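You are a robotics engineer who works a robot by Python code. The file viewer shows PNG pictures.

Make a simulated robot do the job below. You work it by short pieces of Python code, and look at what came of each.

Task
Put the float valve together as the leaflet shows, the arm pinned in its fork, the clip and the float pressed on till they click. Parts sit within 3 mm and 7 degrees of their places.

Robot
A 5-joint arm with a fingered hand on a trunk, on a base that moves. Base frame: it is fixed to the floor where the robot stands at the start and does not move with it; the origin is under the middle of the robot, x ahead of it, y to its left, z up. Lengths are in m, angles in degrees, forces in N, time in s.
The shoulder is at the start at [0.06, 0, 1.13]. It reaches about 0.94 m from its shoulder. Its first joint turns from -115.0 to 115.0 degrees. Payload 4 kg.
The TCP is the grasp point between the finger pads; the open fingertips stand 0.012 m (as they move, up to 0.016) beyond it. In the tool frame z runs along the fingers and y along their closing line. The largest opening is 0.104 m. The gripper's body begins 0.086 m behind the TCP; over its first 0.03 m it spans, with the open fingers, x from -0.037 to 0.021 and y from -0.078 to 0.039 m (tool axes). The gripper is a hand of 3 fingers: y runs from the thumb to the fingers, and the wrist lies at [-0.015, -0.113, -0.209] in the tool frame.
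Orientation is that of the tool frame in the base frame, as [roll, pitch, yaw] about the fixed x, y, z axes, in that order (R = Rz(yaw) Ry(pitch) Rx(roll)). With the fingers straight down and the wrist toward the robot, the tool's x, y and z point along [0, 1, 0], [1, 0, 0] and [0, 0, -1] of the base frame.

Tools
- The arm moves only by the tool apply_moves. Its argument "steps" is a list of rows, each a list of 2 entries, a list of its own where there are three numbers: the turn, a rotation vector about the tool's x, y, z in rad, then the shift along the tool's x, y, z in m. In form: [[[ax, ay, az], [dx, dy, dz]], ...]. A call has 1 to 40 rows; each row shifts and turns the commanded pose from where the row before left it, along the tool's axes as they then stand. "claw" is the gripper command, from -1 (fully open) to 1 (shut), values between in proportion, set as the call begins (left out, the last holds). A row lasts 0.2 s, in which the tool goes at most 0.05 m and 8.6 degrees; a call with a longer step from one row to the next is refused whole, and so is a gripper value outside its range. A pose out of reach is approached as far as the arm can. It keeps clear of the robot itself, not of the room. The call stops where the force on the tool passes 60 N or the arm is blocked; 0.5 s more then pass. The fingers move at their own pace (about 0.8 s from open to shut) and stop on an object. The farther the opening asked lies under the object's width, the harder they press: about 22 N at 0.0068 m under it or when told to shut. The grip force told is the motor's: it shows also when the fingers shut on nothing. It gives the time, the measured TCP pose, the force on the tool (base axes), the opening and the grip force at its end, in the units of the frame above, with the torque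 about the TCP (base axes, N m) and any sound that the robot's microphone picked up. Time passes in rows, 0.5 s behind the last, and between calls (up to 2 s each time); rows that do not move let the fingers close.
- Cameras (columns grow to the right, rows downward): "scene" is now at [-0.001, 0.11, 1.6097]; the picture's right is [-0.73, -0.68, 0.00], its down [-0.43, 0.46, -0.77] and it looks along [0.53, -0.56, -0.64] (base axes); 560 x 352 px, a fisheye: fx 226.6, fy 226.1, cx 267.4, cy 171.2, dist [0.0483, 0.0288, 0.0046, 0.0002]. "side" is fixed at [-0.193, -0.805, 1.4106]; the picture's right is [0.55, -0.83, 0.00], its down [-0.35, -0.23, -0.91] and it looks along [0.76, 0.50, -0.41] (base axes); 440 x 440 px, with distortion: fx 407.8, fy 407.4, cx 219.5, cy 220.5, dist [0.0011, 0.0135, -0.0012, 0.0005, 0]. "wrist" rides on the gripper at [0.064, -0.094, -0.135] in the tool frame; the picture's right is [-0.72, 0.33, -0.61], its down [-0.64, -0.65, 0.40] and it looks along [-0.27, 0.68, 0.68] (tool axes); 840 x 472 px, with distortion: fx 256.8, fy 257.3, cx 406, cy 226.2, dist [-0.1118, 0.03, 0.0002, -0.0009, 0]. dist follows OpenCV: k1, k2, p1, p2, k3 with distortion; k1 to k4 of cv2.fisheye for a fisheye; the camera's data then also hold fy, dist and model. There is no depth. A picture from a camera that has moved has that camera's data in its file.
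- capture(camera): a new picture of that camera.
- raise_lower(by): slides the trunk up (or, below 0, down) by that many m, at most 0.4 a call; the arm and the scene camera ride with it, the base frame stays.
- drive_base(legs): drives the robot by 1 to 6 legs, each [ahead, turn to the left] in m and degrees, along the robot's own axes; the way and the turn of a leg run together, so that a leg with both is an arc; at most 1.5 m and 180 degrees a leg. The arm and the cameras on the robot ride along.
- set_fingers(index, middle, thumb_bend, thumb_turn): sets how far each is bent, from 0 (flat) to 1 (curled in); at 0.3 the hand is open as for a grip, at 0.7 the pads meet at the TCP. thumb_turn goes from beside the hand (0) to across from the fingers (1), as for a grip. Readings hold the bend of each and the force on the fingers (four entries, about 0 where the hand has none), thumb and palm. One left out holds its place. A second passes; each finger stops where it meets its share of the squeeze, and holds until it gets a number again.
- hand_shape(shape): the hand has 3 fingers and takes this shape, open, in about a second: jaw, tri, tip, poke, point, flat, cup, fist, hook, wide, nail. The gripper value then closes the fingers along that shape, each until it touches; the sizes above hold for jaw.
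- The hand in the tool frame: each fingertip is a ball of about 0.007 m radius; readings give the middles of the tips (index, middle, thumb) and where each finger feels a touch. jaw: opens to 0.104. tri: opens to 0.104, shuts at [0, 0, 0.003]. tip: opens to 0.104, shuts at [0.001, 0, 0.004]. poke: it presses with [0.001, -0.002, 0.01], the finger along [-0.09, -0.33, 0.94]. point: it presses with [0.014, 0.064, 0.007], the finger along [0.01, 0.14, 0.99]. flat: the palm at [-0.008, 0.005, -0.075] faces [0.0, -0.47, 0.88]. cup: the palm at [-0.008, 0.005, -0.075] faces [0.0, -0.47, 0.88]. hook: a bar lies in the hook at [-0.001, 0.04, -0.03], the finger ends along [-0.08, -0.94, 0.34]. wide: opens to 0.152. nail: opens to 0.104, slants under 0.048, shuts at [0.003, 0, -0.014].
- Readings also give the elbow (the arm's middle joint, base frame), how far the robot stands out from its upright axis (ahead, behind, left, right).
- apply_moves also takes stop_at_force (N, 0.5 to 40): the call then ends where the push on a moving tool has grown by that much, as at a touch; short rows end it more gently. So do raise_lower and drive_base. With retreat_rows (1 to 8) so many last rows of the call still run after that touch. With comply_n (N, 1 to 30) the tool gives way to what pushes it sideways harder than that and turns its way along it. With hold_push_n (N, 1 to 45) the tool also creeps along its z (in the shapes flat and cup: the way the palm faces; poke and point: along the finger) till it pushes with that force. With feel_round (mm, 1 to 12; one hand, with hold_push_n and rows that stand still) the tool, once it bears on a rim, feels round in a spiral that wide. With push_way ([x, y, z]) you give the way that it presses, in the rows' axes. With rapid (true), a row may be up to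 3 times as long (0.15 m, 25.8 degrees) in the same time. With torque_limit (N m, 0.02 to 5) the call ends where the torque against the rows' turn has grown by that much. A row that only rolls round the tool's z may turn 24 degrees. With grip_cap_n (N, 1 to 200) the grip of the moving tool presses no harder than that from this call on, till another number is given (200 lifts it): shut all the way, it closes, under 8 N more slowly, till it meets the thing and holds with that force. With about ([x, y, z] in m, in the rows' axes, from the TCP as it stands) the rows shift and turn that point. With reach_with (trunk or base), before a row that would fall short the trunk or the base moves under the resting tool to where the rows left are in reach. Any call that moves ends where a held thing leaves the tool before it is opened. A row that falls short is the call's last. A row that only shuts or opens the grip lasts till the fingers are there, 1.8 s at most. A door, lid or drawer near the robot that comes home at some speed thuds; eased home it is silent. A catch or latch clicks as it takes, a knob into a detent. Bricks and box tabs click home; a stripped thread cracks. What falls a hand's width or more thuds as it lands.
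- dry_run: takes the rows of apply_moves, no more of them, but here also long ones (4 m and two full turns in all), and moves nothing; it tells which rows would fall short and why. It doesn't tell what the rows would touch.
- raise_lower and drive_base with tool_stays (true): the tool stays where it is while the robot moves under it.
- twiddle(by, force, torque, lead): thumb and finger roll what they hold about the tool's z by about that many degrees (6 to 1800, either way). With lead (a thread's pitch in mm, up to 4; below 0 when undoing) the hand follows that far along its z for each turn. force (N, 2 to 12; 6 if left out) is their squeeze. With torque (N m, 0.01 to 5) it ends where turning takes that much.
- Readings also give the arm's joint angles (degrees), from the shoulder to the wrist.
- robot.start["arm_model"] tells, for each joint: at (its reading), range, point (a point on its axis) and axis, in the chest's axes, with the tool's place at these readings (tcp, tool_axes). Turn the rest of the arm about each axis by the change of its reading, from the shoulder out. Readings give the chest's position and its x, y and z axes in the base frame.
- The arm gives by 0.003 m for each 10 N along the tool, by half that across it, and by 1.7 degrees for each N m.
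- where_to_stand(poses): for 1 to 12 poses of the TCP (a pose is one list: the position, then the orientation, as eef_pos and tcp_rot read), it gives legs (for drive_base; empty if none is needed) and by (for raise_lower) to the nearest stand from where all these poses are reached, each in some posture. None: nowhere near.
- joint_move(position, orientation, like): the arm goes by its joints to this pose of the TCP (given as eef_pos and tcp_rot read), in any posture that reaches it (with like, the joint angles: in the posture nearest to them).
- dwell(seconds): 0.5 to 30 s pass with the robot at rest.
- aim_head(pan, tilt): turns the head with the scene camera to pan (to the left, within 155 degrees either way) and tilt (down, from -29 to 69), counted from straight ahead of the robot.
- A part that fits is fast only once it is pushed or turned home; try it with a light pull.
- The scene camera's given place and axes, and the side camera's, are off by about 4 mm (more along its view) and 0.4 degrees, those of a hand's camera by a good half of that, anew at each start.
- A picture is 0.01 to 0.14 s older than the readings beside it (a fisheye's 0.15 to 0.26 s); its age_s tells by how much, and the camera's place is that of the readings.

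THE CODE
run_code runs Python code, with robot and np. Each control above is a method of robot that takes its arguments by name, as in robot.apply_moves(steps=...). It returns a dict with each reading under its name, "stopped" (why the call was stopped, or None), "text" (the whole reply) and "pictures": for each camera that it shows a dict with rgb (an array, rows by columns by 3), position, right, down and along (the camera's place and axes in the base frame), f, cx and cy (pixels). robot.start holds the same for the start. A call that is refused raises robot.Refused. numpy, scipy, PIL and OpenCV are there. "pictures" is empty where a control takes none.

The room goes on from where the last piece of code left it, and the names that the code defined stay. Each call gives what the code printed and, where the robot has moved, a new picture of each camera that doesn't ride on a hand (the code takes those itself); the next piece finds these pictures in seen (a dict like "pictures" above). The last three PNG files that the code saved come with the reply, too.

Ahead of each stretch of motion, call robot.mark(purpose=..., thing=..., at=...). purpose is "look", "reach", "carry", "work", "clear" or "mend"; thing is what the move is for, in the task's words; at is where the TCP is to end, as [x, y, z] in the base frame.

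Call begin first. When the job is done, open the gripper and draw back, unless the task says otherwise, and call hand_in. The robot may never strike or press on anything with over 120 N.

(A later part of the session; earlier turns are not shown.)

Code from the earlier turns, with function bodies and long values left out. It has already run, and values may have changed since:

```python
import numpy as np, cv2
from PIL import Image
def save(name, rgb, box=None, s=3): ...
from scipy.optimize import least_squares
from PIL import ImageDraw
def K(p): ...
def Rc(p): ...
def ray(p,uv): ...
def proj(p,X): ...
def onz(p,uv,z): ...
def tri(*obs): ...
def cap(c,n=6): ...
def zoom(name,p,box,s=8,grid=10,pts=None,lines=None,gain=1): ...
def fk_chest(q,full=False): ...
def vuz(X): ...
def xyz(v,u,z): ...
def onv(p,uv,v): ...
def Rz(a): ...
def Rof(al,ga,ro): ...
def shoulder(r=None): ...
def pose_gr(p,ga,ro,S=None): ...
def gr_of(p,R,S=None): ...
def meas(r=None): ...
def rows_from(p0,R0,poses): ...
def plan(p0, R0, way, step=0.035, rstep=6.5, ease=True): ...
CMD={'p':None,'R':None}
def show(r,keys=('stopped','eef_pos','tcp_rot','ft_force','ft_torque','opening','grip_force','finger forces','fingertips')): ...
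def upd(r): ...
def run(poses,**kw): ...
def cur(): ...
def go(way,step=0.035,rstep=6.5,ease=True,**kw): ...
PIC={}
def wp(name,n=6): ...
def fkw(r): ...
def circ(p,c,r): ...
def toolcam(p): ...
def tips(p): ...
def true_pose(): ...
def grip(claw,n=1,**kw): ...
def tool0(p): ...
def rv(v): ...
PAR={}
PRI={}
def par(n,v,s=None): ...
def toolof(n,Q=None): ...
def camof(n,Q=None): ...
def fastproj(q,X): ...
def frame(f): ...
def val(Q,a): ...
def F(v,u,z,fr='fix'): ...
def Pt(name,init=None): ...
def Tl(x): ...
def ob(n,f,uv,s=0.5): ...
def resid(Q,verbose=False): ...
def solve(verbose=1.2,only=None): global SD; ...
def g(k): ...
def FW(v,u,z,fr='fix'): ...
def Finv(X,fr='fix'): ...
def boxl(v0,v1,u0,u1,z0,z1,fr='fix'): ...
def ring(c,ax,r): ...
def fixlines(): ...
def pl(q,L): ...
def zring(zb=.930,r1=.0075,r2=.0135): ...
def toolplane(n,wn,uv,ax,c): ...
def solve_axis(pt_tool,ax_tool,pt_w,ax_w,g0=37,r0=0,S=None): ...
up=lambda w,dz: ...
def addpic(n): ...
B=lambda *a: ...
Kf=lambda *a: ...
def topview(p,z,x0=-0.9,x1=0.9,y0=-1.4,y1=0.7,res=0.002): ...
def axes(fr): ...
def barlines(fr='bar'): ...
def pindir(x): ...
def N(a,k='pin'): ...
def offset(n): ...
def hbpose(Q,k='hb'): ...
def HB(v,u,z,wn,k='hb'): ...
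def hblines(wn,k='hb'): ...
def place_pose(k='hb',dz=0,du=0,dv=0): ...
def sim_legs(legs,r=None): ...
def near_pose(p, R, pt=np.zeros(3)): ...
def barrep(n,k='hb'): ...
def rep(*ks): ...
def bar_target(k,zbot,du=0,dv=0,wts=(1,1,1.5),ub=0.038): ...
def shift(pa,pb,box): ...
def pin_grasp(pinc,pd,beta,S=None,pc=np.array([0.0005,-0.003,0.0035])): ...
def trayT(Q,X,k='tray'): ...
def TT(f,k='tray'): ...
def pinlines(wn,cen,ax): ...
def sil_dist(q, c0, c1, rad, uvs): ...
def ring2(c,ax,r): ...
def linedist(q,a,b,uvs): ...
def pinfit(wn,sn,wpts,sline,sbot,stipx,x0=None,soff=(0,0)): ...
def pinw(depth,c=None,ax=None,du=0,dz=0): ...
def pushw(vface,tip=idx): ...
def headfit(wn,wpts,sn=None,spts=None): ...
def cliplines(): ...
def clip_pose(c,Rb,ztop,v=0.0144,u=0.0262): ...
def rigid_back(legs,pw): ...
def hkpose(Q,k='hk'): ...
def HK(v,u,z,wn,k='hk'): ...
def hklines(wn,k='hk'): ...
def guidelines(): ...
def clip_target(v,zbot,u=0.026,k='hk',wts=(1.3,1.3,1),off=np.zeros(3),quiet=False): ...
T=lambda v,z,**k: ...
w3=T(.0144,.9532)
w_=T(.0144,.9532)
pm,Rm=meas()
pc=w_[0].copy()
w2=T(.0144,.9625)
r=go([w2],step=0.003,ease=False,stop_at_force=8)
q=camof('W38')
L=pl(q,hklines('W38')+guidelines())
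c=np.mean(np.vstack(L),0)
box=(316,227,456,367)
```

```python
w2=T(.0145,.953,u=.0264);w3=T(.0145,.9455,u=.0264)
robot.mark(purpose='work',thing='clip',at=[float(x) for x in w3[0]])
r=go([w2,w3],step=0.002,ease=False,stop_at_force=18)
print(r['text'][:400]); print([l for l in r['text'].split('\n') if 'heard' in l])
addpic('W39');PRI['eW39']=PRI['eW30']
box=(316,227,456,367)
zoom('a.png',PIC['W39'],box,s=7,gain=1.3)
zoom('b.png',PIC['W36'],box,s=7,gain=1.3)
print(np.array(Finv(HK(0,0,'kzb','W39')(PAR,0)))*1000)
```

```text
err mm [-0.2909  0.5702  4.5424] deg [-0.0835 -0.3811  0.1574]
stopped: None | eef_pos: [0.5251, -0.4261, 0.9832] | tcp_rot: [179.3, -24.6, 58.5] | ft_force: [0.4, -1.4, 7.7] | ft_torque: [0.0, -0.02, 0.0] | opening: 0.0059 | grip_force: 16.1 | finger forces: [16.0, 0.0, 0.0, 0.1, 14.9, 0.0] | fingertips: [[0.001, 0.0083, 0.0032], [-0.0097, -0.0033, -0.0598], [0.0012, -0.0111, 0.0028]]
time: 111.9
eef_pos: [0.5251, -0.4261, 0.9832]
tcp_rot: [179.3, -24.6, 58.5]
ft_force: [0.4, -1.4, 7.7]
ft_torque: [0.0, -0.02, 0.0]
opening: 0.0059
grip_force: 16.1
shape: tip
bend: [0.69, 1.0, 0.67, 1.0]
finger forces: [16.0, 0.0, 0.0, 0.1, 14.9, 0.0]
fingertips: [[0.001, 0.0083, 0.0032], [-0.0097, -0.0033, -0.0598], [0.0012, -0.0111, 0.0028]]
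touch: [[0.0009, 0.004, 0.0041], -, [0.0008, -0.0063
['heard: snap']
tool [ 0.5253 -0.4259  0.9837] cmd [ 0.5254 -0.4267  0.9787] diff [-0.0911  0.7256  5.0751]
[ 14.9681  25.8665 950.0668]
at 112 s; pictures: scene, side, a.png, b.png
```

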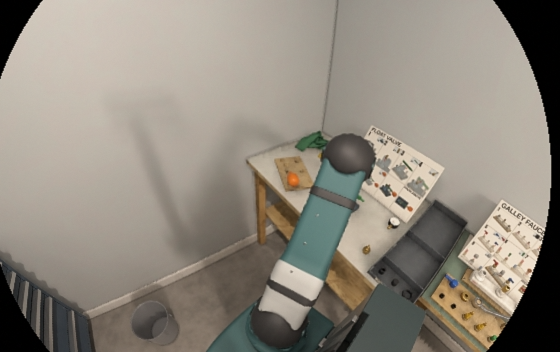

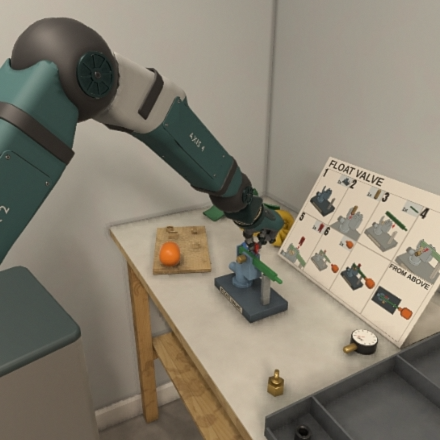

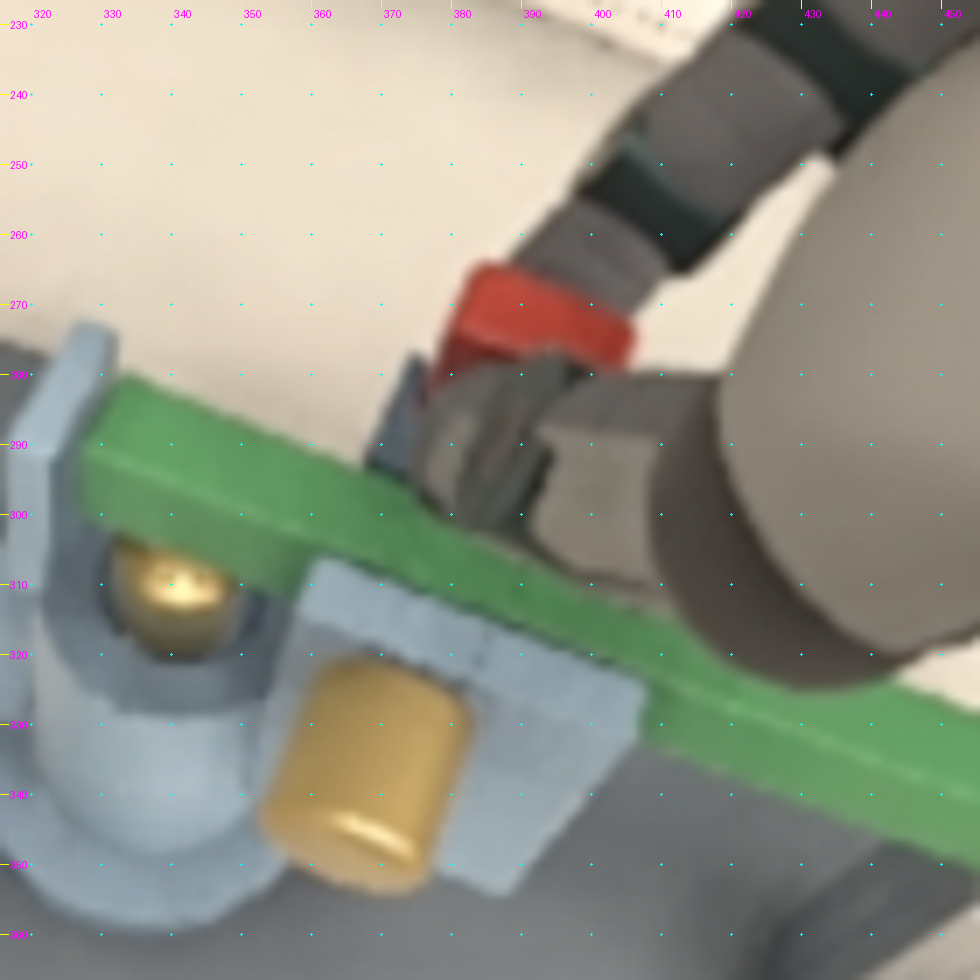

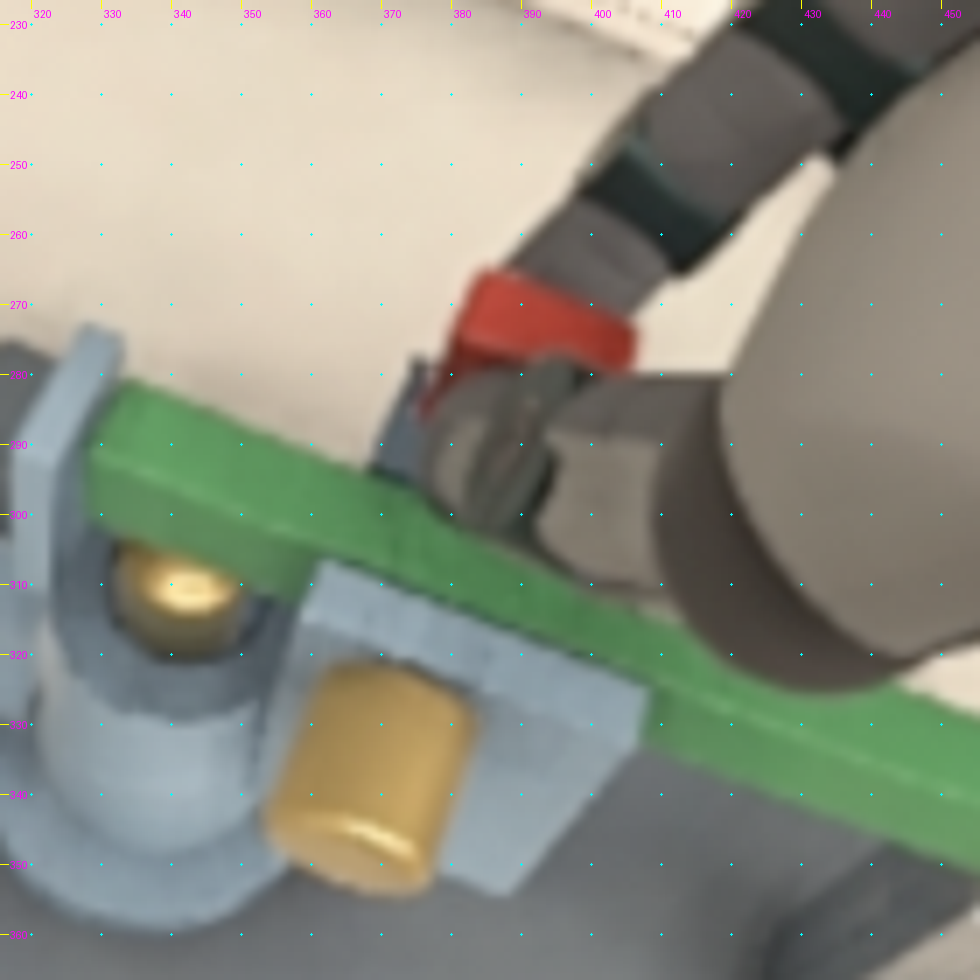

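```python
w3=T(.0145,.9503,u=.0262)
robot.mark(purpose='work',thing='clip',at=[float(x) for x in w3[0]])
poses,rows=plan(*cur(),[w3],0.0016,6.5,False)
poses=poses+[poses[-1]]*3
r=run(poses)
print(r['text'][:400]); print([l for l in r['text'].split('\n') if 'heard' in l or 'mean' in l])
```

```text
err mm [ 0.2145 -0.4004 -0.5571] deg [-0.1686 -0.1208  0.1256]
stopped: None | eef_pos: [0.5257, -0.4269, 0.9829] | tcp_rot: [179.5, -24.4, 58.4] | ft_force: [0.7, -0.9, 1.0] | ft_torque: [-0.02, -0.03, 0.02] | opening: 0.0059 | grip_force: 16.4 | finger forces: [15.0, 0.0, 0.1, 0.1, 14.5, 0.0] | fingertips: [[0.001, 0.0083, 0.0032], [-0.0097, -0.0033, -0.0598], [0.0012, -0.0111, 0.0028]]
time: 113.4
eef_pos: [0.5257, -0.4269, 0.9829]
tcp_rot: [179.5, -24.4, 58.4]
ft_force: [0.7, -0.9, 1.0]
mean force: [0.15, -0.58, 1.25]
ft_torque: [-0.02, -0.03, 0.02]
opening: 0.0059
grip_force: 16.4
shape: tip
bend: [0.69, 1.0, 0.67, 1.0]
finger forces: [15.0, 0.0, 0.1, 0.1, 14.5, 0.0]
fingertips: [[0.001, 0.0083, 0.0032], [-0.0097, -0.0033, -0.0598], [0.0012, -0.0111, 0.0028]]
touch: [[0.0012, 
['mean force: [0.15, -0.58, 1.25]']
at 113 s; pictures: scene, side
```

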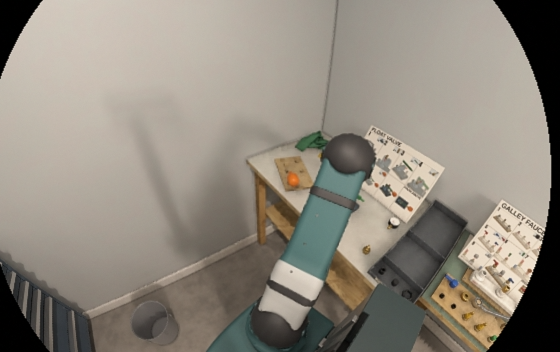

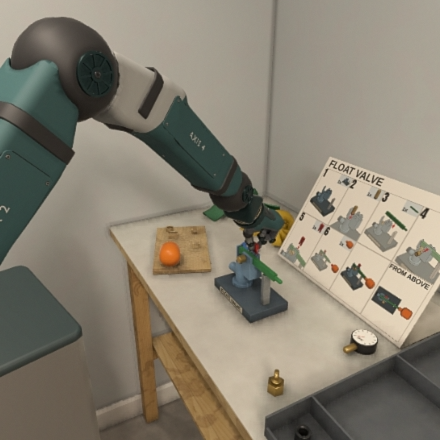

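```python
w3=T(.0145,.9520,u=.0262)
robot.mark(purpose='work',thing='clip',at=[float(x) for x in w3[0]])
poses,rows=plan(*cur(),[w3],0.0009,6.5,False)
poses=poses+[poses[-1]]*3
r=run(poses)
print(r['text'][:400]); print([l for l in r['text'].split('\n') if 'heard' in l or 'mean' in l])
```

```text
err mm [ 0.4145 -0.201  -1.8571] deg [-0.0719  0.034   0.21  ]
stopped: None | eef_pos: [0.5259, -0.4267, 0.9833] | tcp_rot: [179.7, -24.4, 58.4] | ft_force: [-0.2, -1.5, -2.5] | ft_torque: [-0.02, 0.04, -0.04] | opening: 0.0061 | grip_force: 16.3 | finger forces: [14.1, 0.0, 0.0, 0.0, 14.3, 0.0] | fingertips: [[0.001, 0.0083, 0.0032], [-0.0097, -0.0033, -0.0598], [-0.0006, -0.0121, 0.0031]]
time: 114.7
eef_pos: [0.5259, -0.4267, 0.9833]
tcp_rot: [179.7, -24.4, 58.4]
ft_force: [-0.2, -1.5, -2.5]
mean force: [-0.44, -1.82, -1.62]
ft_torque: [-0.02, 0.04, -0.04]
opening: 0.0061
grip_force: 16.3
shape: tip
bend: [0.69, 1.0, 0.67, 1.0]
finger forces: [14.1, 0.0, 0.0, 0.0, 14.3, 0.0]
fingertips: [[0.001, 0.0083, 0.0032], [-0.0097, -0.0033, -0.0598], [-0.0006, -0.0121, 0.0031]]
touch: [[0.0
['mean force: [-0.44, -1.82, -1.62]']
at 115 s; pictures: scene, side
```

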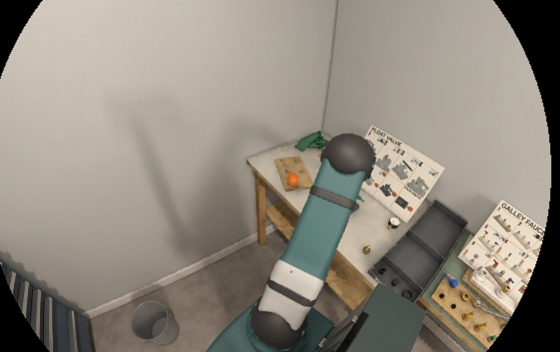

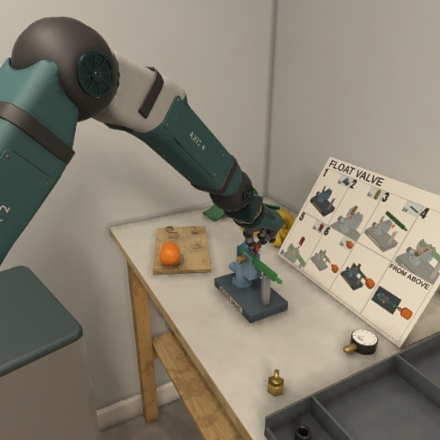

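```python
print(sorted(PIC.keys()))
def orange_mask(rgb):
    h=cv2.cvtColor(rgb,cv2.COLOR_RGB2HSV)
    return ((h[...,0]>5)&(h[...,0]<17)&(h[...,1]>150)&(h[...,2]>110)).astype(np.uint8)
tiles=[]
for n in sorted(PIC,key=lambda s:(s[0],int(''.join(c for c in s if c.isdigit()) or 0))):
    if n[0]!='W': continue
    m=orange_mask(PIC[n]['rgb']);k,lab,st,cen=cv2.connectedComponentsWithStats(m)
    if k<2: continue
    i=1+np.argmax(st[1:,4]);print(n,st[i],np.round(camof(n)['position'],3))
```

```text
['S0', 'S10', 'S11', 'S12', 'S14', 'S15', 'S18', 'S20', 'S22', 'S23', 'S24', 'S25', 'S26', 'S27', 'S30', 'S31', 'S32', 'S33', 'S34', 'S4', 'S7', 'S9', 'W0', 'W1', 'W10', 'W11', 'W12', 'W13', 'W14', 'W15', 'W16', 'W17', 'W18', 'W19', 'W2', 'W20', 'W21', 'W22', 'W23', 'W24', 'W25', 'W26', 'W27', 'W28', 'W29', 'W3', 'W30', 'W31', 'W32', 'W33', 'W34', 'W35', 'W36', 'W37', 'W38', 'W39', 'W4', 'W5', 'W6', 'W7', 'W8', 'W9']
W0 [582 177  25  22 318] [0.297 0.08  1.124]
W1 [ 407  343   53   82 2916] [0.496 0.035 1.135]
W2 [385 410  24   5  65] [0.582 0.02  1.066]
W3 [419 417  28   8  88] [0.582 0.021 1.03 ]
W4 [   49   346   158   126 12845] [ 0.545 -0.195  1.153]
W5 [482 157  10  11  80] [ 0.5   -0.286  1.109]
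W6 [498 148  10  14 102] [ 0.501 -0.284  1.085]
W7 [ 185  357  108  115 8304] [ 0.555 -0.137  1.123]
W8 [ 408  406  136   66 6137] [ 0.593 -0.092  1.069]
W9 [ 439  409  167   63 7077] [ 0.596 -0.088  1.034]
W10 [280 470   1   2   2] [ 0.637 -0.109  1.157]
W11 [   0  322   37   77 1683] [ 0.435 -0.398  1.156]
W12 [   0  292   32   65 1223] [ 0.429 -0.398  1.139]
W13 [  0 285  21  51 618] [ 0.42  -0.395  1.134]
W14 [  0 298  10  24 133] [ 0.421 -0.395  1.126]
W15 [457 134  14  14 127] [ 0.42  -0.397  1.113]
W16 [458 135  14  14 129] [ 0.42  -0.396  1.112]
W17 [459 135  15  14 125] [ 0.421 -0.396  1.112]
W18 [   0  266   82   92 5574] [ 0.412 -0.387  1.161]
W19 [464 167  10   9  64] [ 0.585 -0.247  1.161]
W20 [ 277  429   44   43 1219] [0.451 0.005 0.963]
W21 [166  60  83  41 951] [ 0.458 -0.009  0.931]
W22 [ 496   67  109   60 3585] [ 0.351 -0.319  1.106]
W23 [ 496   49  117   63 3965] [ 0.365 -0.328  1.103]
W24 [ 486    5   89   71 4656] [ 0.396 -0.345  1.102]
W25 [ 494   29  110   64 3993] [ 0.373 -0.34   1.11 ]
W26 [ 490   21  103   68 4265] [ 0.381 -0.34   1.104]
W27 [ 436   56   79   61 3482] [ 0.357 -0.27   1.119]
W28 [ 440  311   83   72 3801] [ 0.525 -0.046  1.079]
W29 [ 457  294   99   84 4122] [ 0.531 -0.042  1.048]
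W30 [375 273   7  16  19] [ 0.686 -0.218  1.176]
W31 [   0  341  112  128 9184] [ 0.454 -0.381  1.176]
W32 [  51  250  113   96 7388] [ 0.398 -0.353  1.136]
W33 [  31  256  125  101 8644] [ 0.405 -0.356  1.135]
W34 [   0  319  111  130 9375] [ 0.445 -0.374  1.155]
W35 [   0  315  101  127 8408] [ 0.444 -0.374  1.144]
W36 [   0  322   92  113 7320] [ 0.444 -0.373  1.134]
W37 [   0  321   94  114 7518] [ 0.443 -0.374  1.135]
W38 [   0  315  104  128 8650] [ 0.444 -0.373  1.146]
W39 [   0  322   89  113 7052] [ 0.443 -0.374  1.134]
at 115 s; pictures: none, as the robot has not moved
```

```python
def sheet(file,items,cols=3,cell=(520,420)):
    W=Image.new('RGB',(cols*cell[0],-(-len(items)//cols)*cell[1]))
    for i,(n,box,L) in enumerate(items):
        s=min(cell[0]/(box[2]-box[0]),cell[1]/(box[3]-box[1]))
        zoom('_t.png',PIC[n],box,s=s,grid=20,lines=L);im=Image.open('_t.png').copy();ImageDraw.Draw(im).text((im.width-40,im.height-14),n,fill=(255,0,0))
        W.paste(im,((i%cols)*cell[0],(i//cols)*cell[1]))
    W.save(file)
BX={'W1':(370,320,500,440),'W4':(30,320,230,472),'W7':(150,330,320,472),'W18':(0,240,140,380),'W22':(470,40,630,160),'W24':(460,0,610,110),'W27':(410,30,550,140),'W28':(410,280,560,410),'W29':(430,270,590,400),'W32':(30,230,190,370),'W33':(10,230,180,380),'W31':(0,310,160,472)}
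ks=list(BX)
sheet('a.png',[(n,BX[n],None) for n in ks[:6]]);sheet('b.png',[(n,BX[n],None) for n in ks[6:]])
```

```text
at 115 s; pictures: a.png, _t.png, b.png
```

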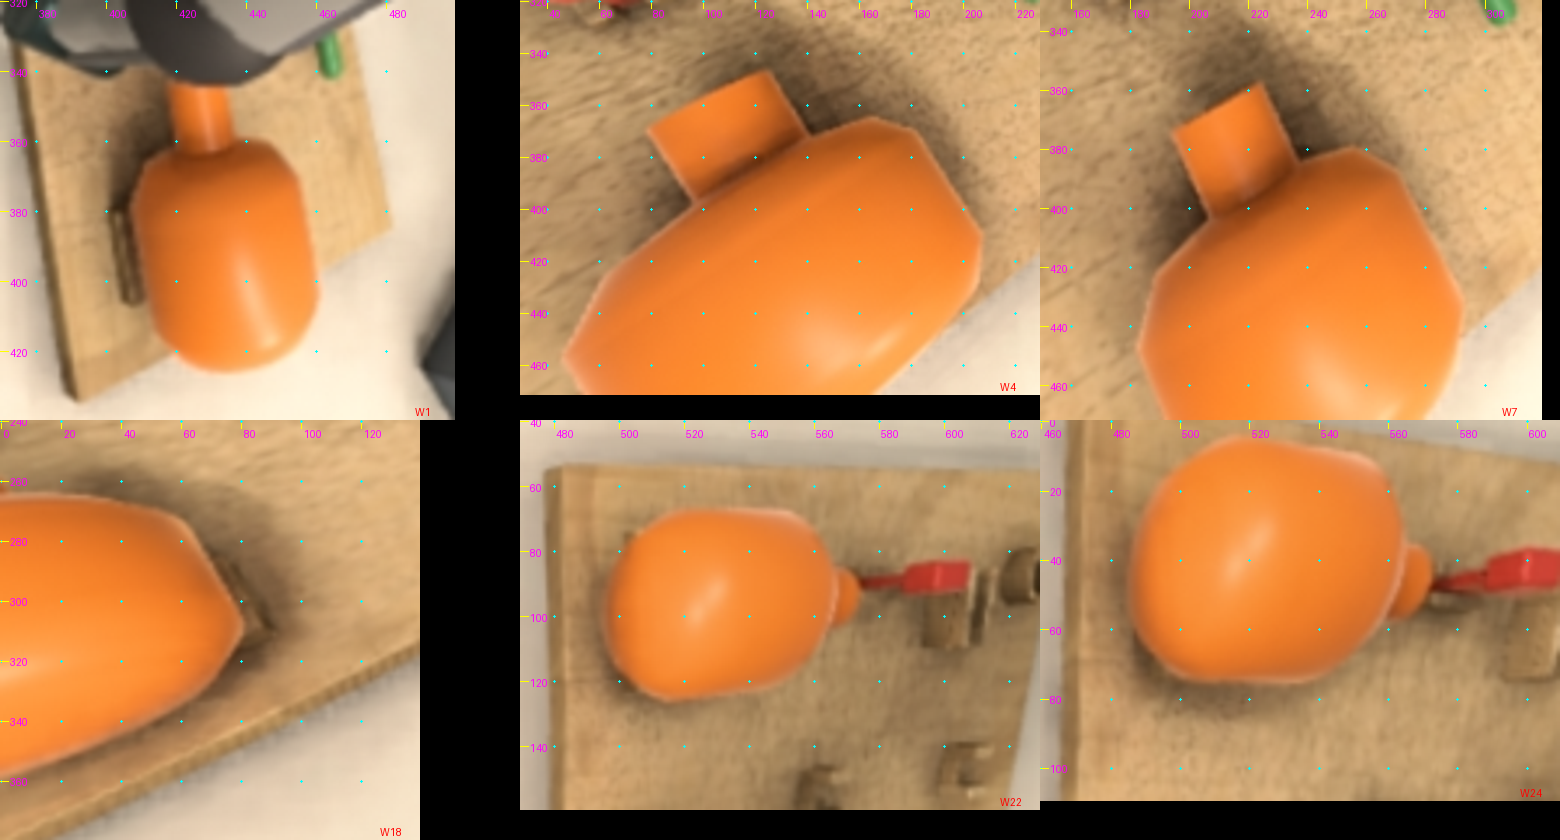

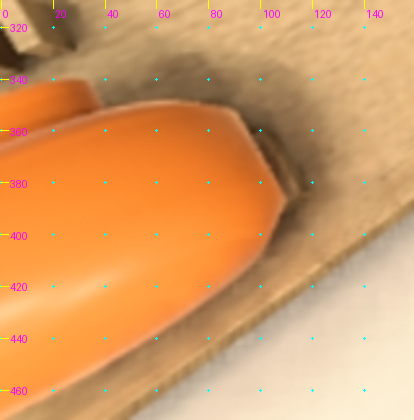

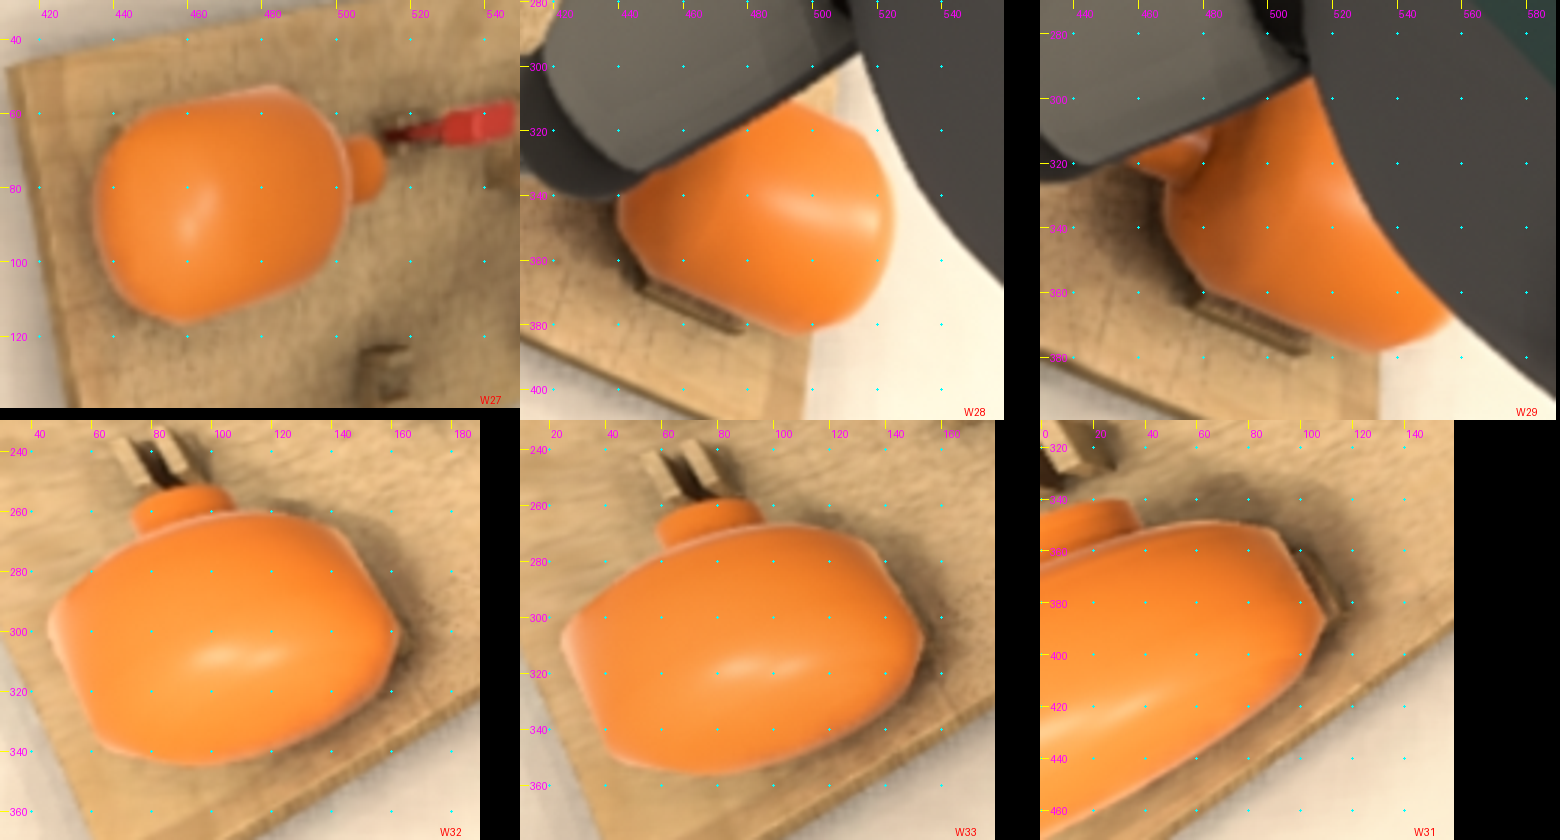

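```python
from scipy.ndimage import map_coordinates,gaussian_filter
def orange_score(rgb):
    f=rgb.astype(float)+1
    return gaussian_filter((f[...,0]-f[...,1])/(f[...,0]+f[...,1]),0.6)
for n in ['W1','W7','W22','W27','W32','W28']:
    sc=orange_score(PIC[n]['rgb']);b=BX[n]
    print(n,np.percentile(sc[b[1]:b[3],b[0]:b[2]],[5,25,50,75,95]))
sc=orange_score(PIC['W27']['rgb']);print(np.round(sc[85,428:446],2),np.round(sc[50:66,470],2),np.round(sc[105:120,470],2))
sc=orange_score(PIC['W32']['rgb']);print(np.round(sc[310,40:60],2),np.round(sc[338:350,100],2),np.round(sc[254:268,120],2))
```

```text
W1 [0.0226 0.0412 0.085  0.1344 0.3215]
W7 [0.0573 0.1058 0.1192 0.2741 0.3249]
W22 [0.0395 0.1023 0.1112 0.1392 0.3021]
W27 [0.05   0.1037 0.1128 0.2007 0.3099]
W32 [0.048  0.1008 0.1193 0.2317 0.2965]
W28 [0.017  0.0336 0.048  0.1385 0.3186]
[0.13 0.13 0.14 0.15 0.15 0.16 0.18 0.21 0.24 0.27 0.29 0.3  0.3  0.3  0.3  0.29 0.29 0.28] [0.11 0.11 0.12 0.13 0.15 0.17 0.21 0.25 0.28 0.29 0.3  0.3  0.31 0.31 0.3  0.3 ] [0.3  0.3  0.3  0.3  0.3  0.3  0.3  0.28 0.24 0.19 0.15 0.12 0.11 0.11 0.11]
[0.1  0.1  0.11 0.11 0.11 0.11 0.11 0.11 0.12 0.13 0.13 0.14 0.16 0.18 0.2  0.22 0.22 0.23 0.24 0.24] [0.26 0.27 0.27 0.26 0.25 0.23 0.2  0.17 0.13 0.12 0.11 0.11] [0.1  0.1  0.11 0.11 0.13 0.15 0.18 0.22 0.27 0.3  0.31 0.31 0.31 0.32]
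at 115 s; pictures: none, as the robot has not moved
```

```python
def poly_sdf(P,V):
    # P (...,2), V polygon (n,2)
    d=np.full(P.shape[:-1],1e9);ins=np.zeros(P.shape[:-1],bool)
    for a,b in zip(V,np.roll(V,-1,0)):
        e=b-a;w=P-a;t=np.clip((w@e)/(e@e+1e-18),0,1);d=np.minimum(d,np.linalg.norm(w-t[...,None]*e,axis=-1))
        c=((a[1]<=P[...,1])!=(b[1]<=P[...,1]))&(P[...,0]<a[0]+(P[...,1]-a[1])*e[0]/(e[1]+1e-18));ins^=c
    return np.where(ins,-d,d)
def fl_prof(sh):
    R,a,h,R2,rn,ln=sh
    up=[(-h,R2),(-a,R),(a,R),(h,R2),(h,rn),(h+ln,rn)]
    return np.array(up+[(s,-r) for s,r in up[::-1]])
def fl_axis(az,el): return np.array([np.cos(az)*np.cos(el),np.sin(az)*np.cos(el),np.sin(el)])
def fl_dist(o,D,c,ax,sh):
    t0=(c-o)@D.T;ts=t0[:,None]+np.arange(-.05,.0501,.001)[None]
    def F(ts):
        X=o+ts[...,None]*D[:,None]-c;s=X@ax;r=np.linalg.norm(X-s[...,None]*ax,axis=-1)
        return poly_sdf(np.stack([s,r],-1),fl_prof(sh))
    d=F(ts);tb=ts[np.arange(len(D)),d.argmin(1)]
    return F(tb[:,None]+np.linspace(-.001,.001,15)[None]).min(1),t0
def fl_contour(n,thr=.17,box=None,step=3):
    rgb=PIC[n]['rgb'];sc=orange_score(rgb);m=((sc>thr)&(rgb[...,0]>110)&(rgb[...,1]>0.36*rgb[...,0])).astype(np.uint8)
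    b=box or BX[n];mm=np.zeros_like(m);mm[b[1]:b[3],b[0]:b[2]]=1;m=cv2.morphologyEx(m*mm,cv2.MORPH_OPEN,np.ones((3,3)))
    k,lab,st,cen=cv2.connectedComponentsWithStats(m);m=(lab==1+np.argmax(st[1:,4])).astype(np.uint8)
    c=max(cv2.findContours(m,cv2.RETR_EXTERNAL,cv2.CHAIN_APPROX_NONE)[0],key=len)[::step,0].astype(float)
    H,Wd=m.shape;return c[(c[:,0]>2)&(c[:,0]<Wd-3)&(c[:,1]>2)&(c[:,1]<H-3)]
pre=['W1','W4','W7'];post=['W18','W22','W24','W27','W28','W29','W32','W33','W31']
CT={n:fl_contour(n) for n in pre+post};CAM={n:camof(n) for n in CT}
def fl_res(x,CT):
    out=[]
    for n,c in CT.items():
        q=CAM[n];pose=x[6:11] if n in post else np.r_[x[11],x[12],x[8],x[13],x[10]]
        d,t0=fl_dist(q['position'],ray(q,c),pose[:3],fl_axis(pose[3],pose[4]),x[:6]);out.append(d/t0*257)
    return np.r_[np.concatenate(out),x[10]*200]
x0=np.r_[.026,.016,.026,.018,.009,.018,.53,-.17,.89,np.radians(39),0,.53,-.17,np.radians(39)]
s=least_squares(fl_res,x0,args=(CT,),loss='cauchy',f_scale=1.5,x_scale=[.001]*9+[.02,.02,.001,.001,.02],diff_step=None,max_nfev=40)
xf=s.x;print(xf[:6]*1000,xf[6:9],np.degrees(xf[9:11]),xf[11:13],np.degrees(xf[13]),np.median(np.abs(s.fun)))
def fl_lines(c,ax,sh):
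    P=fl_prof(sh)[:6];return [ring(c+s_*ax,ax,r_) for s_,r_ in P]
def fl_pose(x,n): 
    p=x[6:11] if n in post else np.r_[x[11],x[12],x[8],x[13],x[10]]
    return p[:3],fl_axis(p[3],p[4])
LL={n:pl(CAM[n],fl_lines(*fl_pose(xf,n),xf[:6])) for n in CT}
sheet('a.png',[(n,BX[n],LL[n]) for n in ks[:6]]);sheet('b.png',[(n,BX[n],LL[n]) for n in ks[6:]])
import os;os.remove('_t.png')
```

```text
[ 30.4213  42.5657  11.2349  30.6424 -30.6194 -22.5325] [ 0.5252 -0.1635  0.8844] [59.3022 -0.2836] [ 0.5203 -0.1695] 70.1358332785697 0.04233667855546754
at 115 s; pictures: a.png, b.png
```

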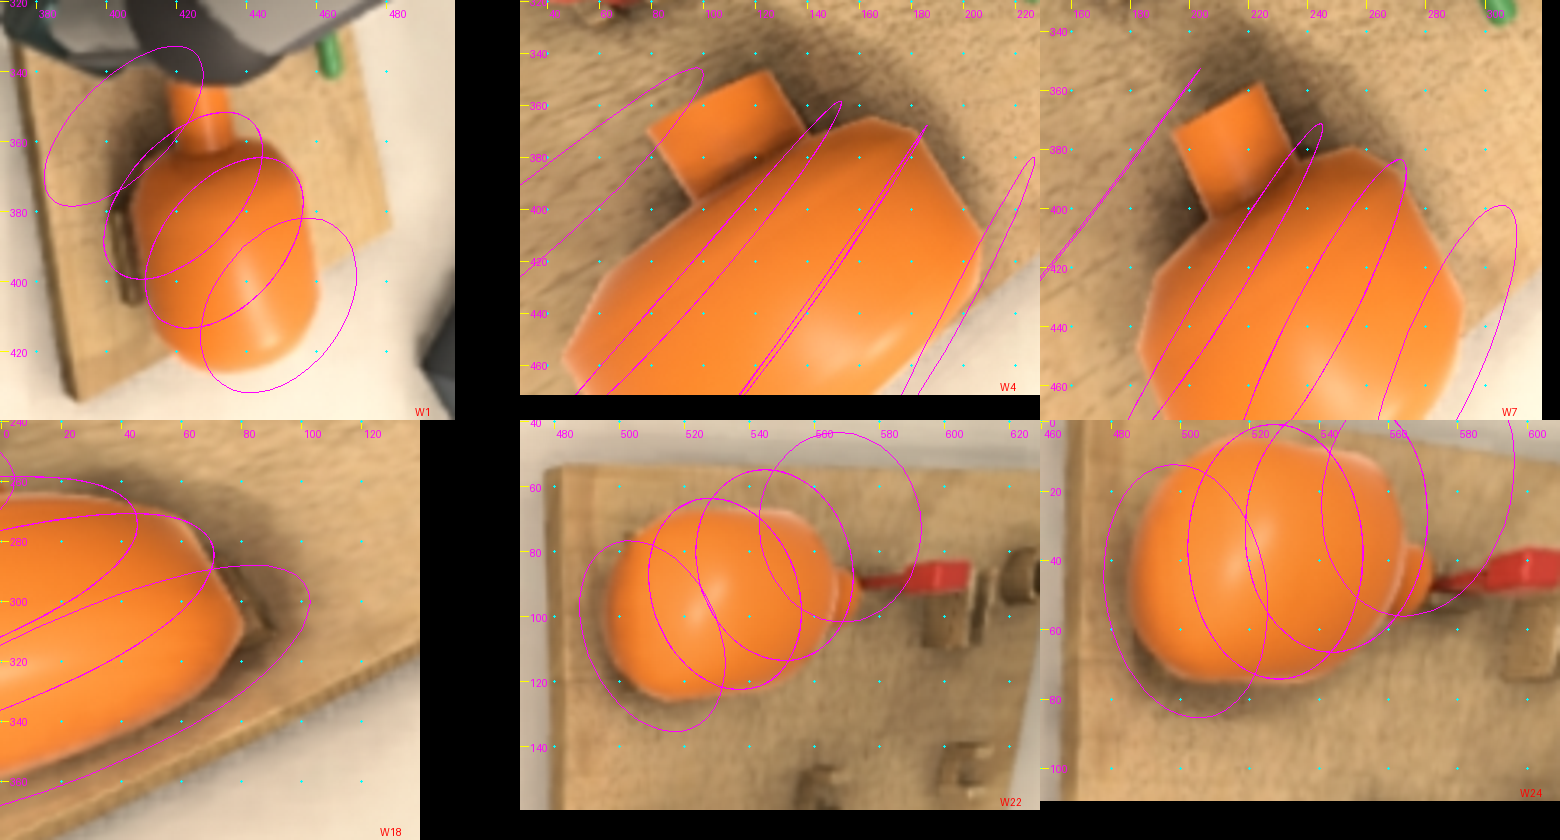

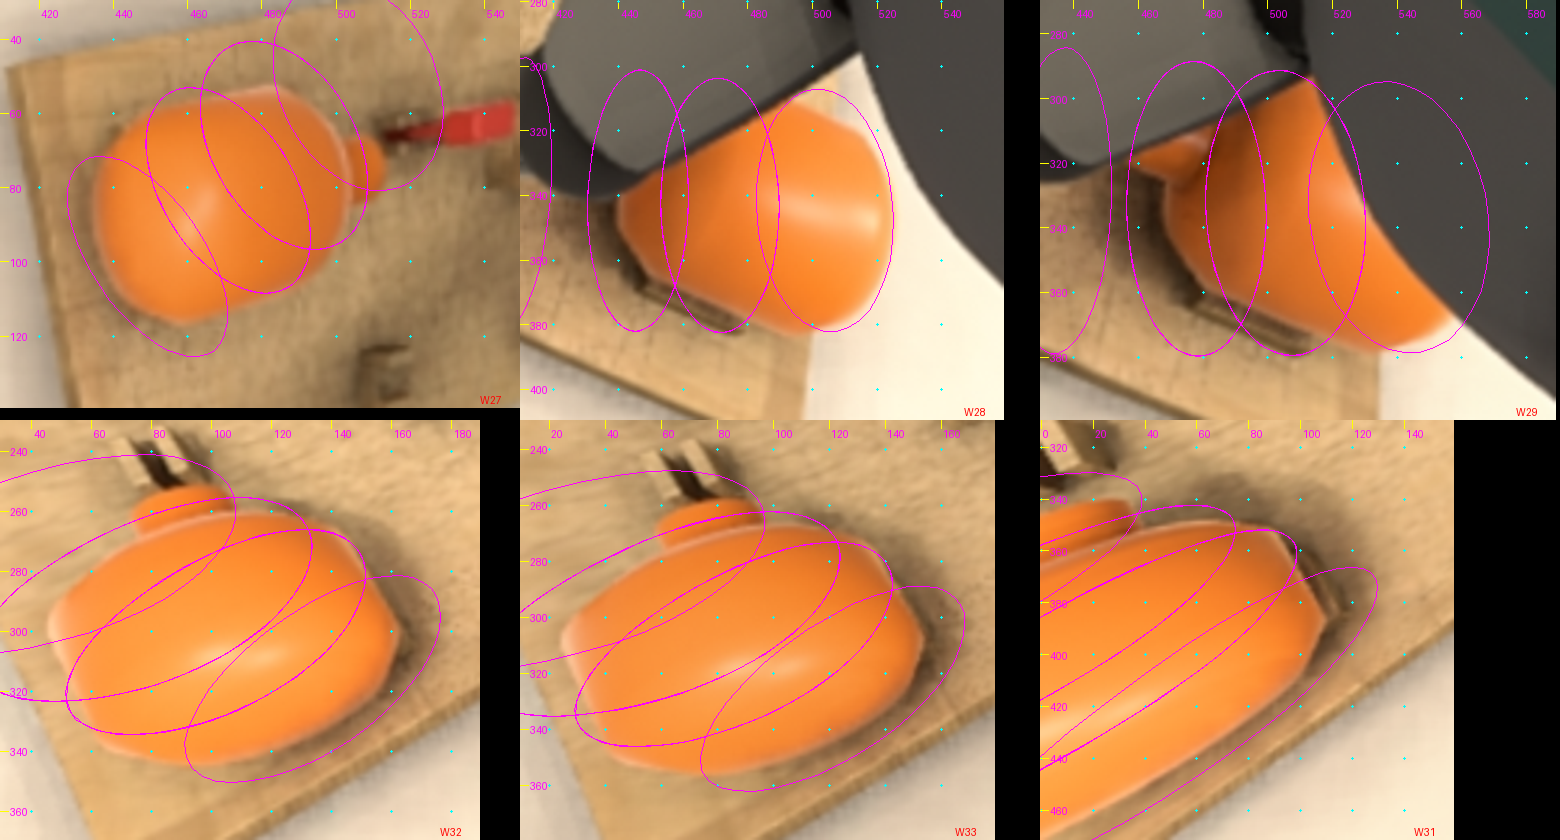

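```python
def fl_sdf(s,r,sh):
    R,a,h,R2,rn,ln=sh
    n=np.array([R-R2,h-a]);n=n/np.linalg.norm(n);sa=np.abs(s)
    body=np.maximum(np.maximum(r-R,sa-h),(sa-a)*n[0]+(r-R)*n[1])
    neck=np.maximum(r-rn,np.maximum(s-h-ln,-s))
    return np.minimum(body,neck)
def fl_dist(o,D,c,ax,sh):
    t0=(c-o)@D.T;ts=t0[:,None]+np.arange(-.06,.0601,.002)[None]
    def F(ts):
        X=o+ts[...,None]*D[:,None]-c;s=X@ax;r=np.linalg.norm(X-s[...,None]*ax,axis=-1)
        return fl_sdf(s,r,sh)
    d=F(ts);tb=ts[np.arange(len(D)),d.argmin(1)]
    t2=tb[:,None]+np.linspace(-.002,.002,21)[None];d=F(t2);tb=t2[np.arange(len(D)),d.argmin(1)]
    return F(tb[:,None]+np.linspace(-.0002,.0002,11)[None]).min(1),t0
x0=np.r_[.027,.018,.029,.018,.009,.018,.525,-.165,.889,np.radians(39),0,.522,-.168,np.radians(39)]
lo=x0-np.r_[.008,.007,.0039,.0009+.005,.004,.008,.02,.02,.01,.3,.1,.02,.02,.3];hi=x0+np.r_[.008,.0069,.01,.006,.004,.01,.02,.02,.01,.3,.1,.02,.02,.3]
for fs in (5,1.5):
    s=least_squares(fl_res,x0,args=(CT,),bounds=(lo,hi),loss='cauchy',f_scale=fs,x_scale=[.001]*9+[.02,.02,.001,.001,.02],max_nfev=30);x0=s.x
xf=s.x;print(xf[:6]*1000,xf[6:9],np.degrees(xf[9:11]),xf[11:13],np.degrees(xf[13]),np.median(np.abs(s.fun)))
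LL={n:pl(CAM[n],fl_lines(*fl_pose(xf,n),xf[:6])) for n in CT}
sheet('a.png',[(n,BX[n],LL[n]) for n in ks[:6]]);sheet('b.png',[(n,BX[n],LL[n]) for n in ks[6:]])
os.remove('_t.png')
```

```text
[26.7887 16.0677 26.0277 22.1573  9.5256 26.2775] [ 0.5153 -0.1795  0.8892] [38.9498  1.8525] [ 0.5146 -0.1769] 37.293122710481256 0.47042214987740943
at 115 s; pictures: a.png, b.png
```

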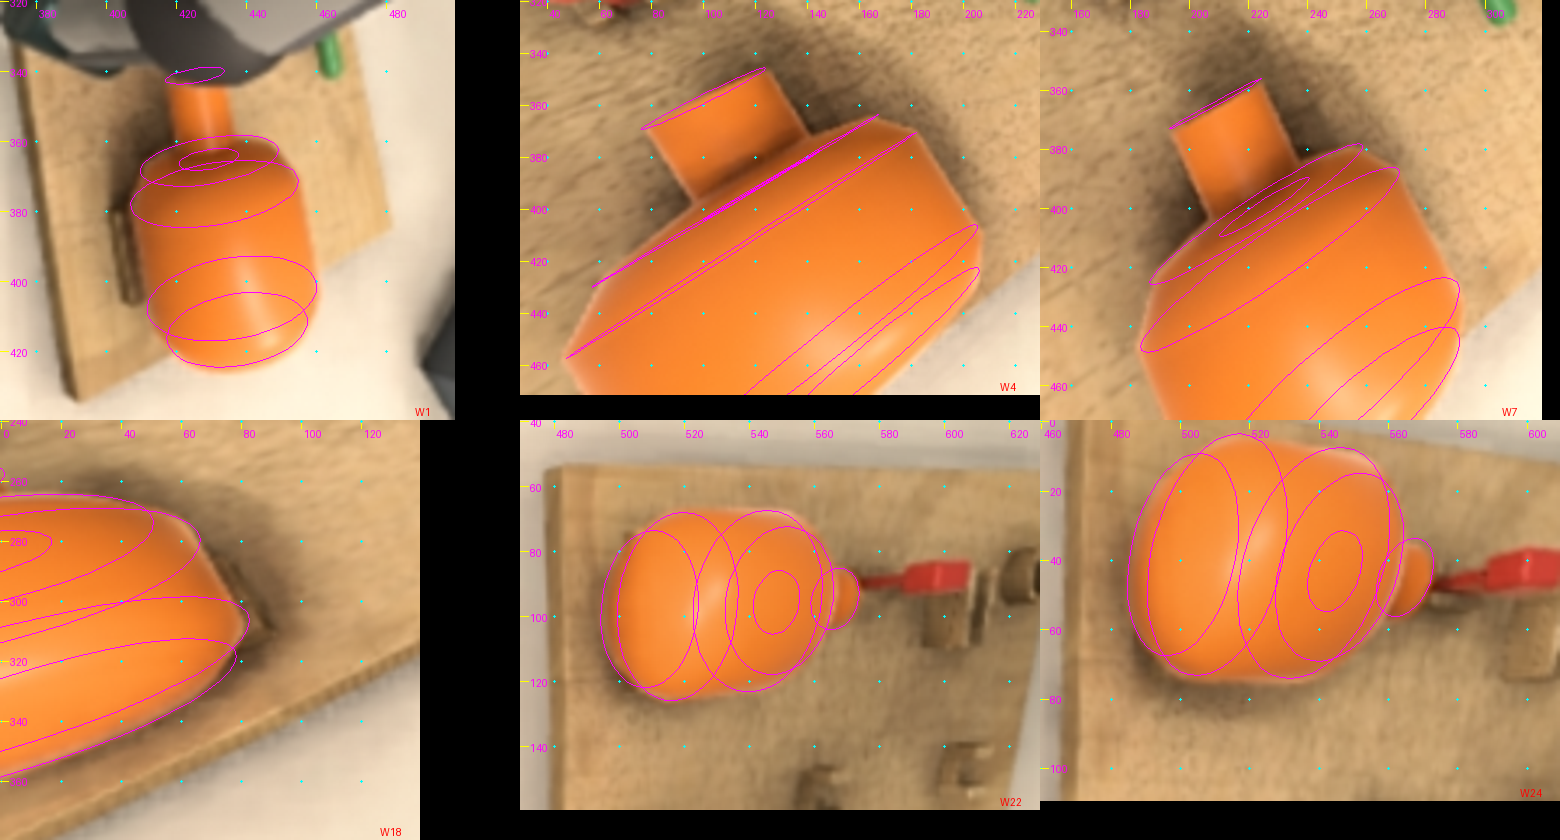

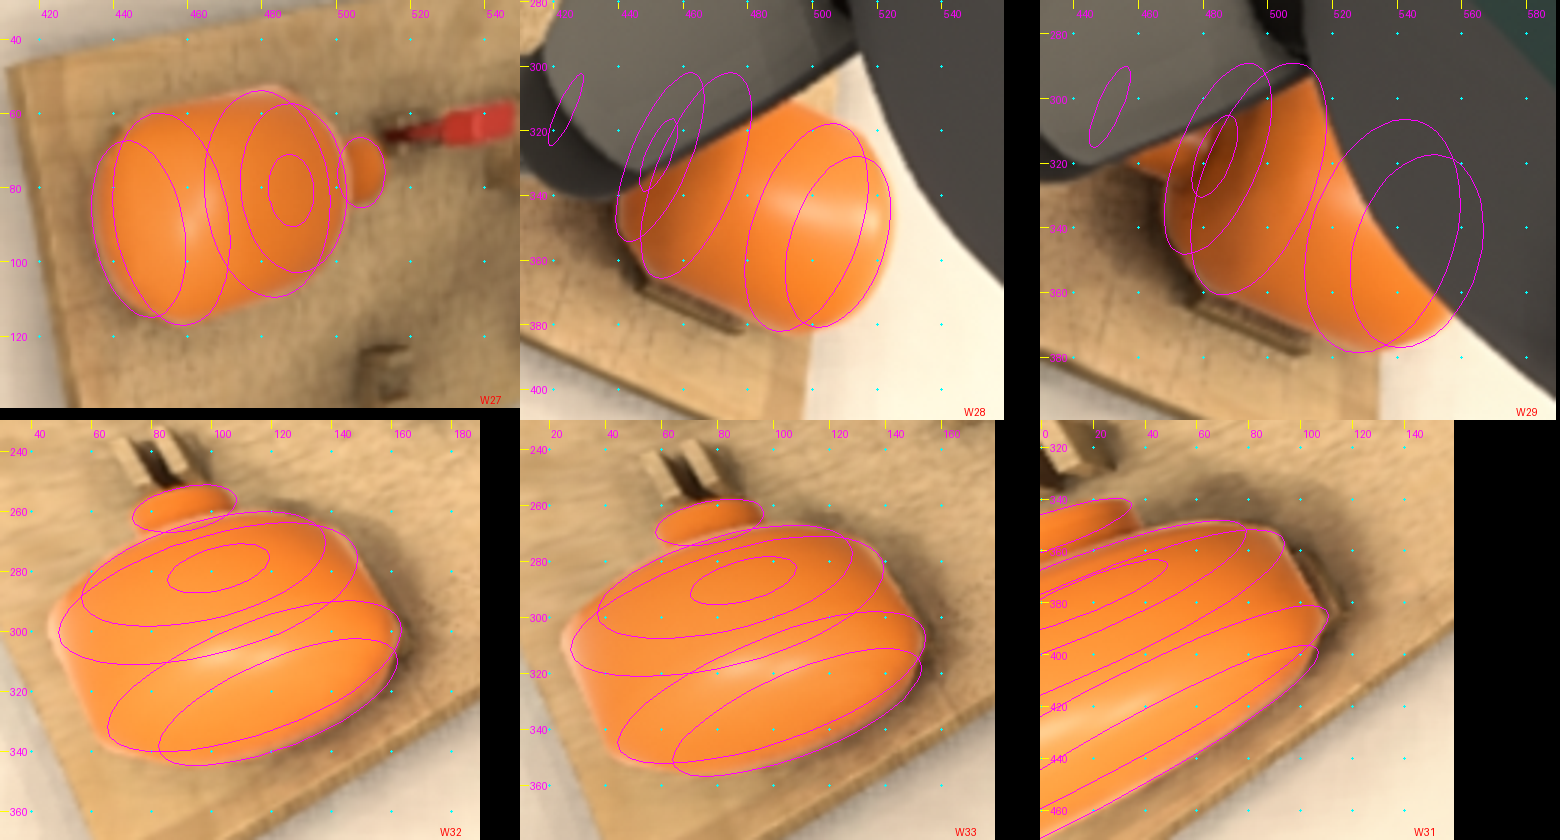

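```python
sheet('a.png',[('W20',(250,410,350,472),None),('W21',(140,40,270,120),None),('W8',(390,380,560,472),None),('W9',(420,380,620,472),None)],cols=2,cell=(700,450))
W=Image.new('RGB',(1680,1416))
for i,n in enumerate(['W5','W15','W19','W30','W31','W18']):
    W.paste(Image.fromarray(PIC[n]['rgb']),((i%2)*840,(i//2)*472))
W.save('b.png');os.remove('_t.png')
```

```text
at 115 s; pictures: a.png, b.png
```

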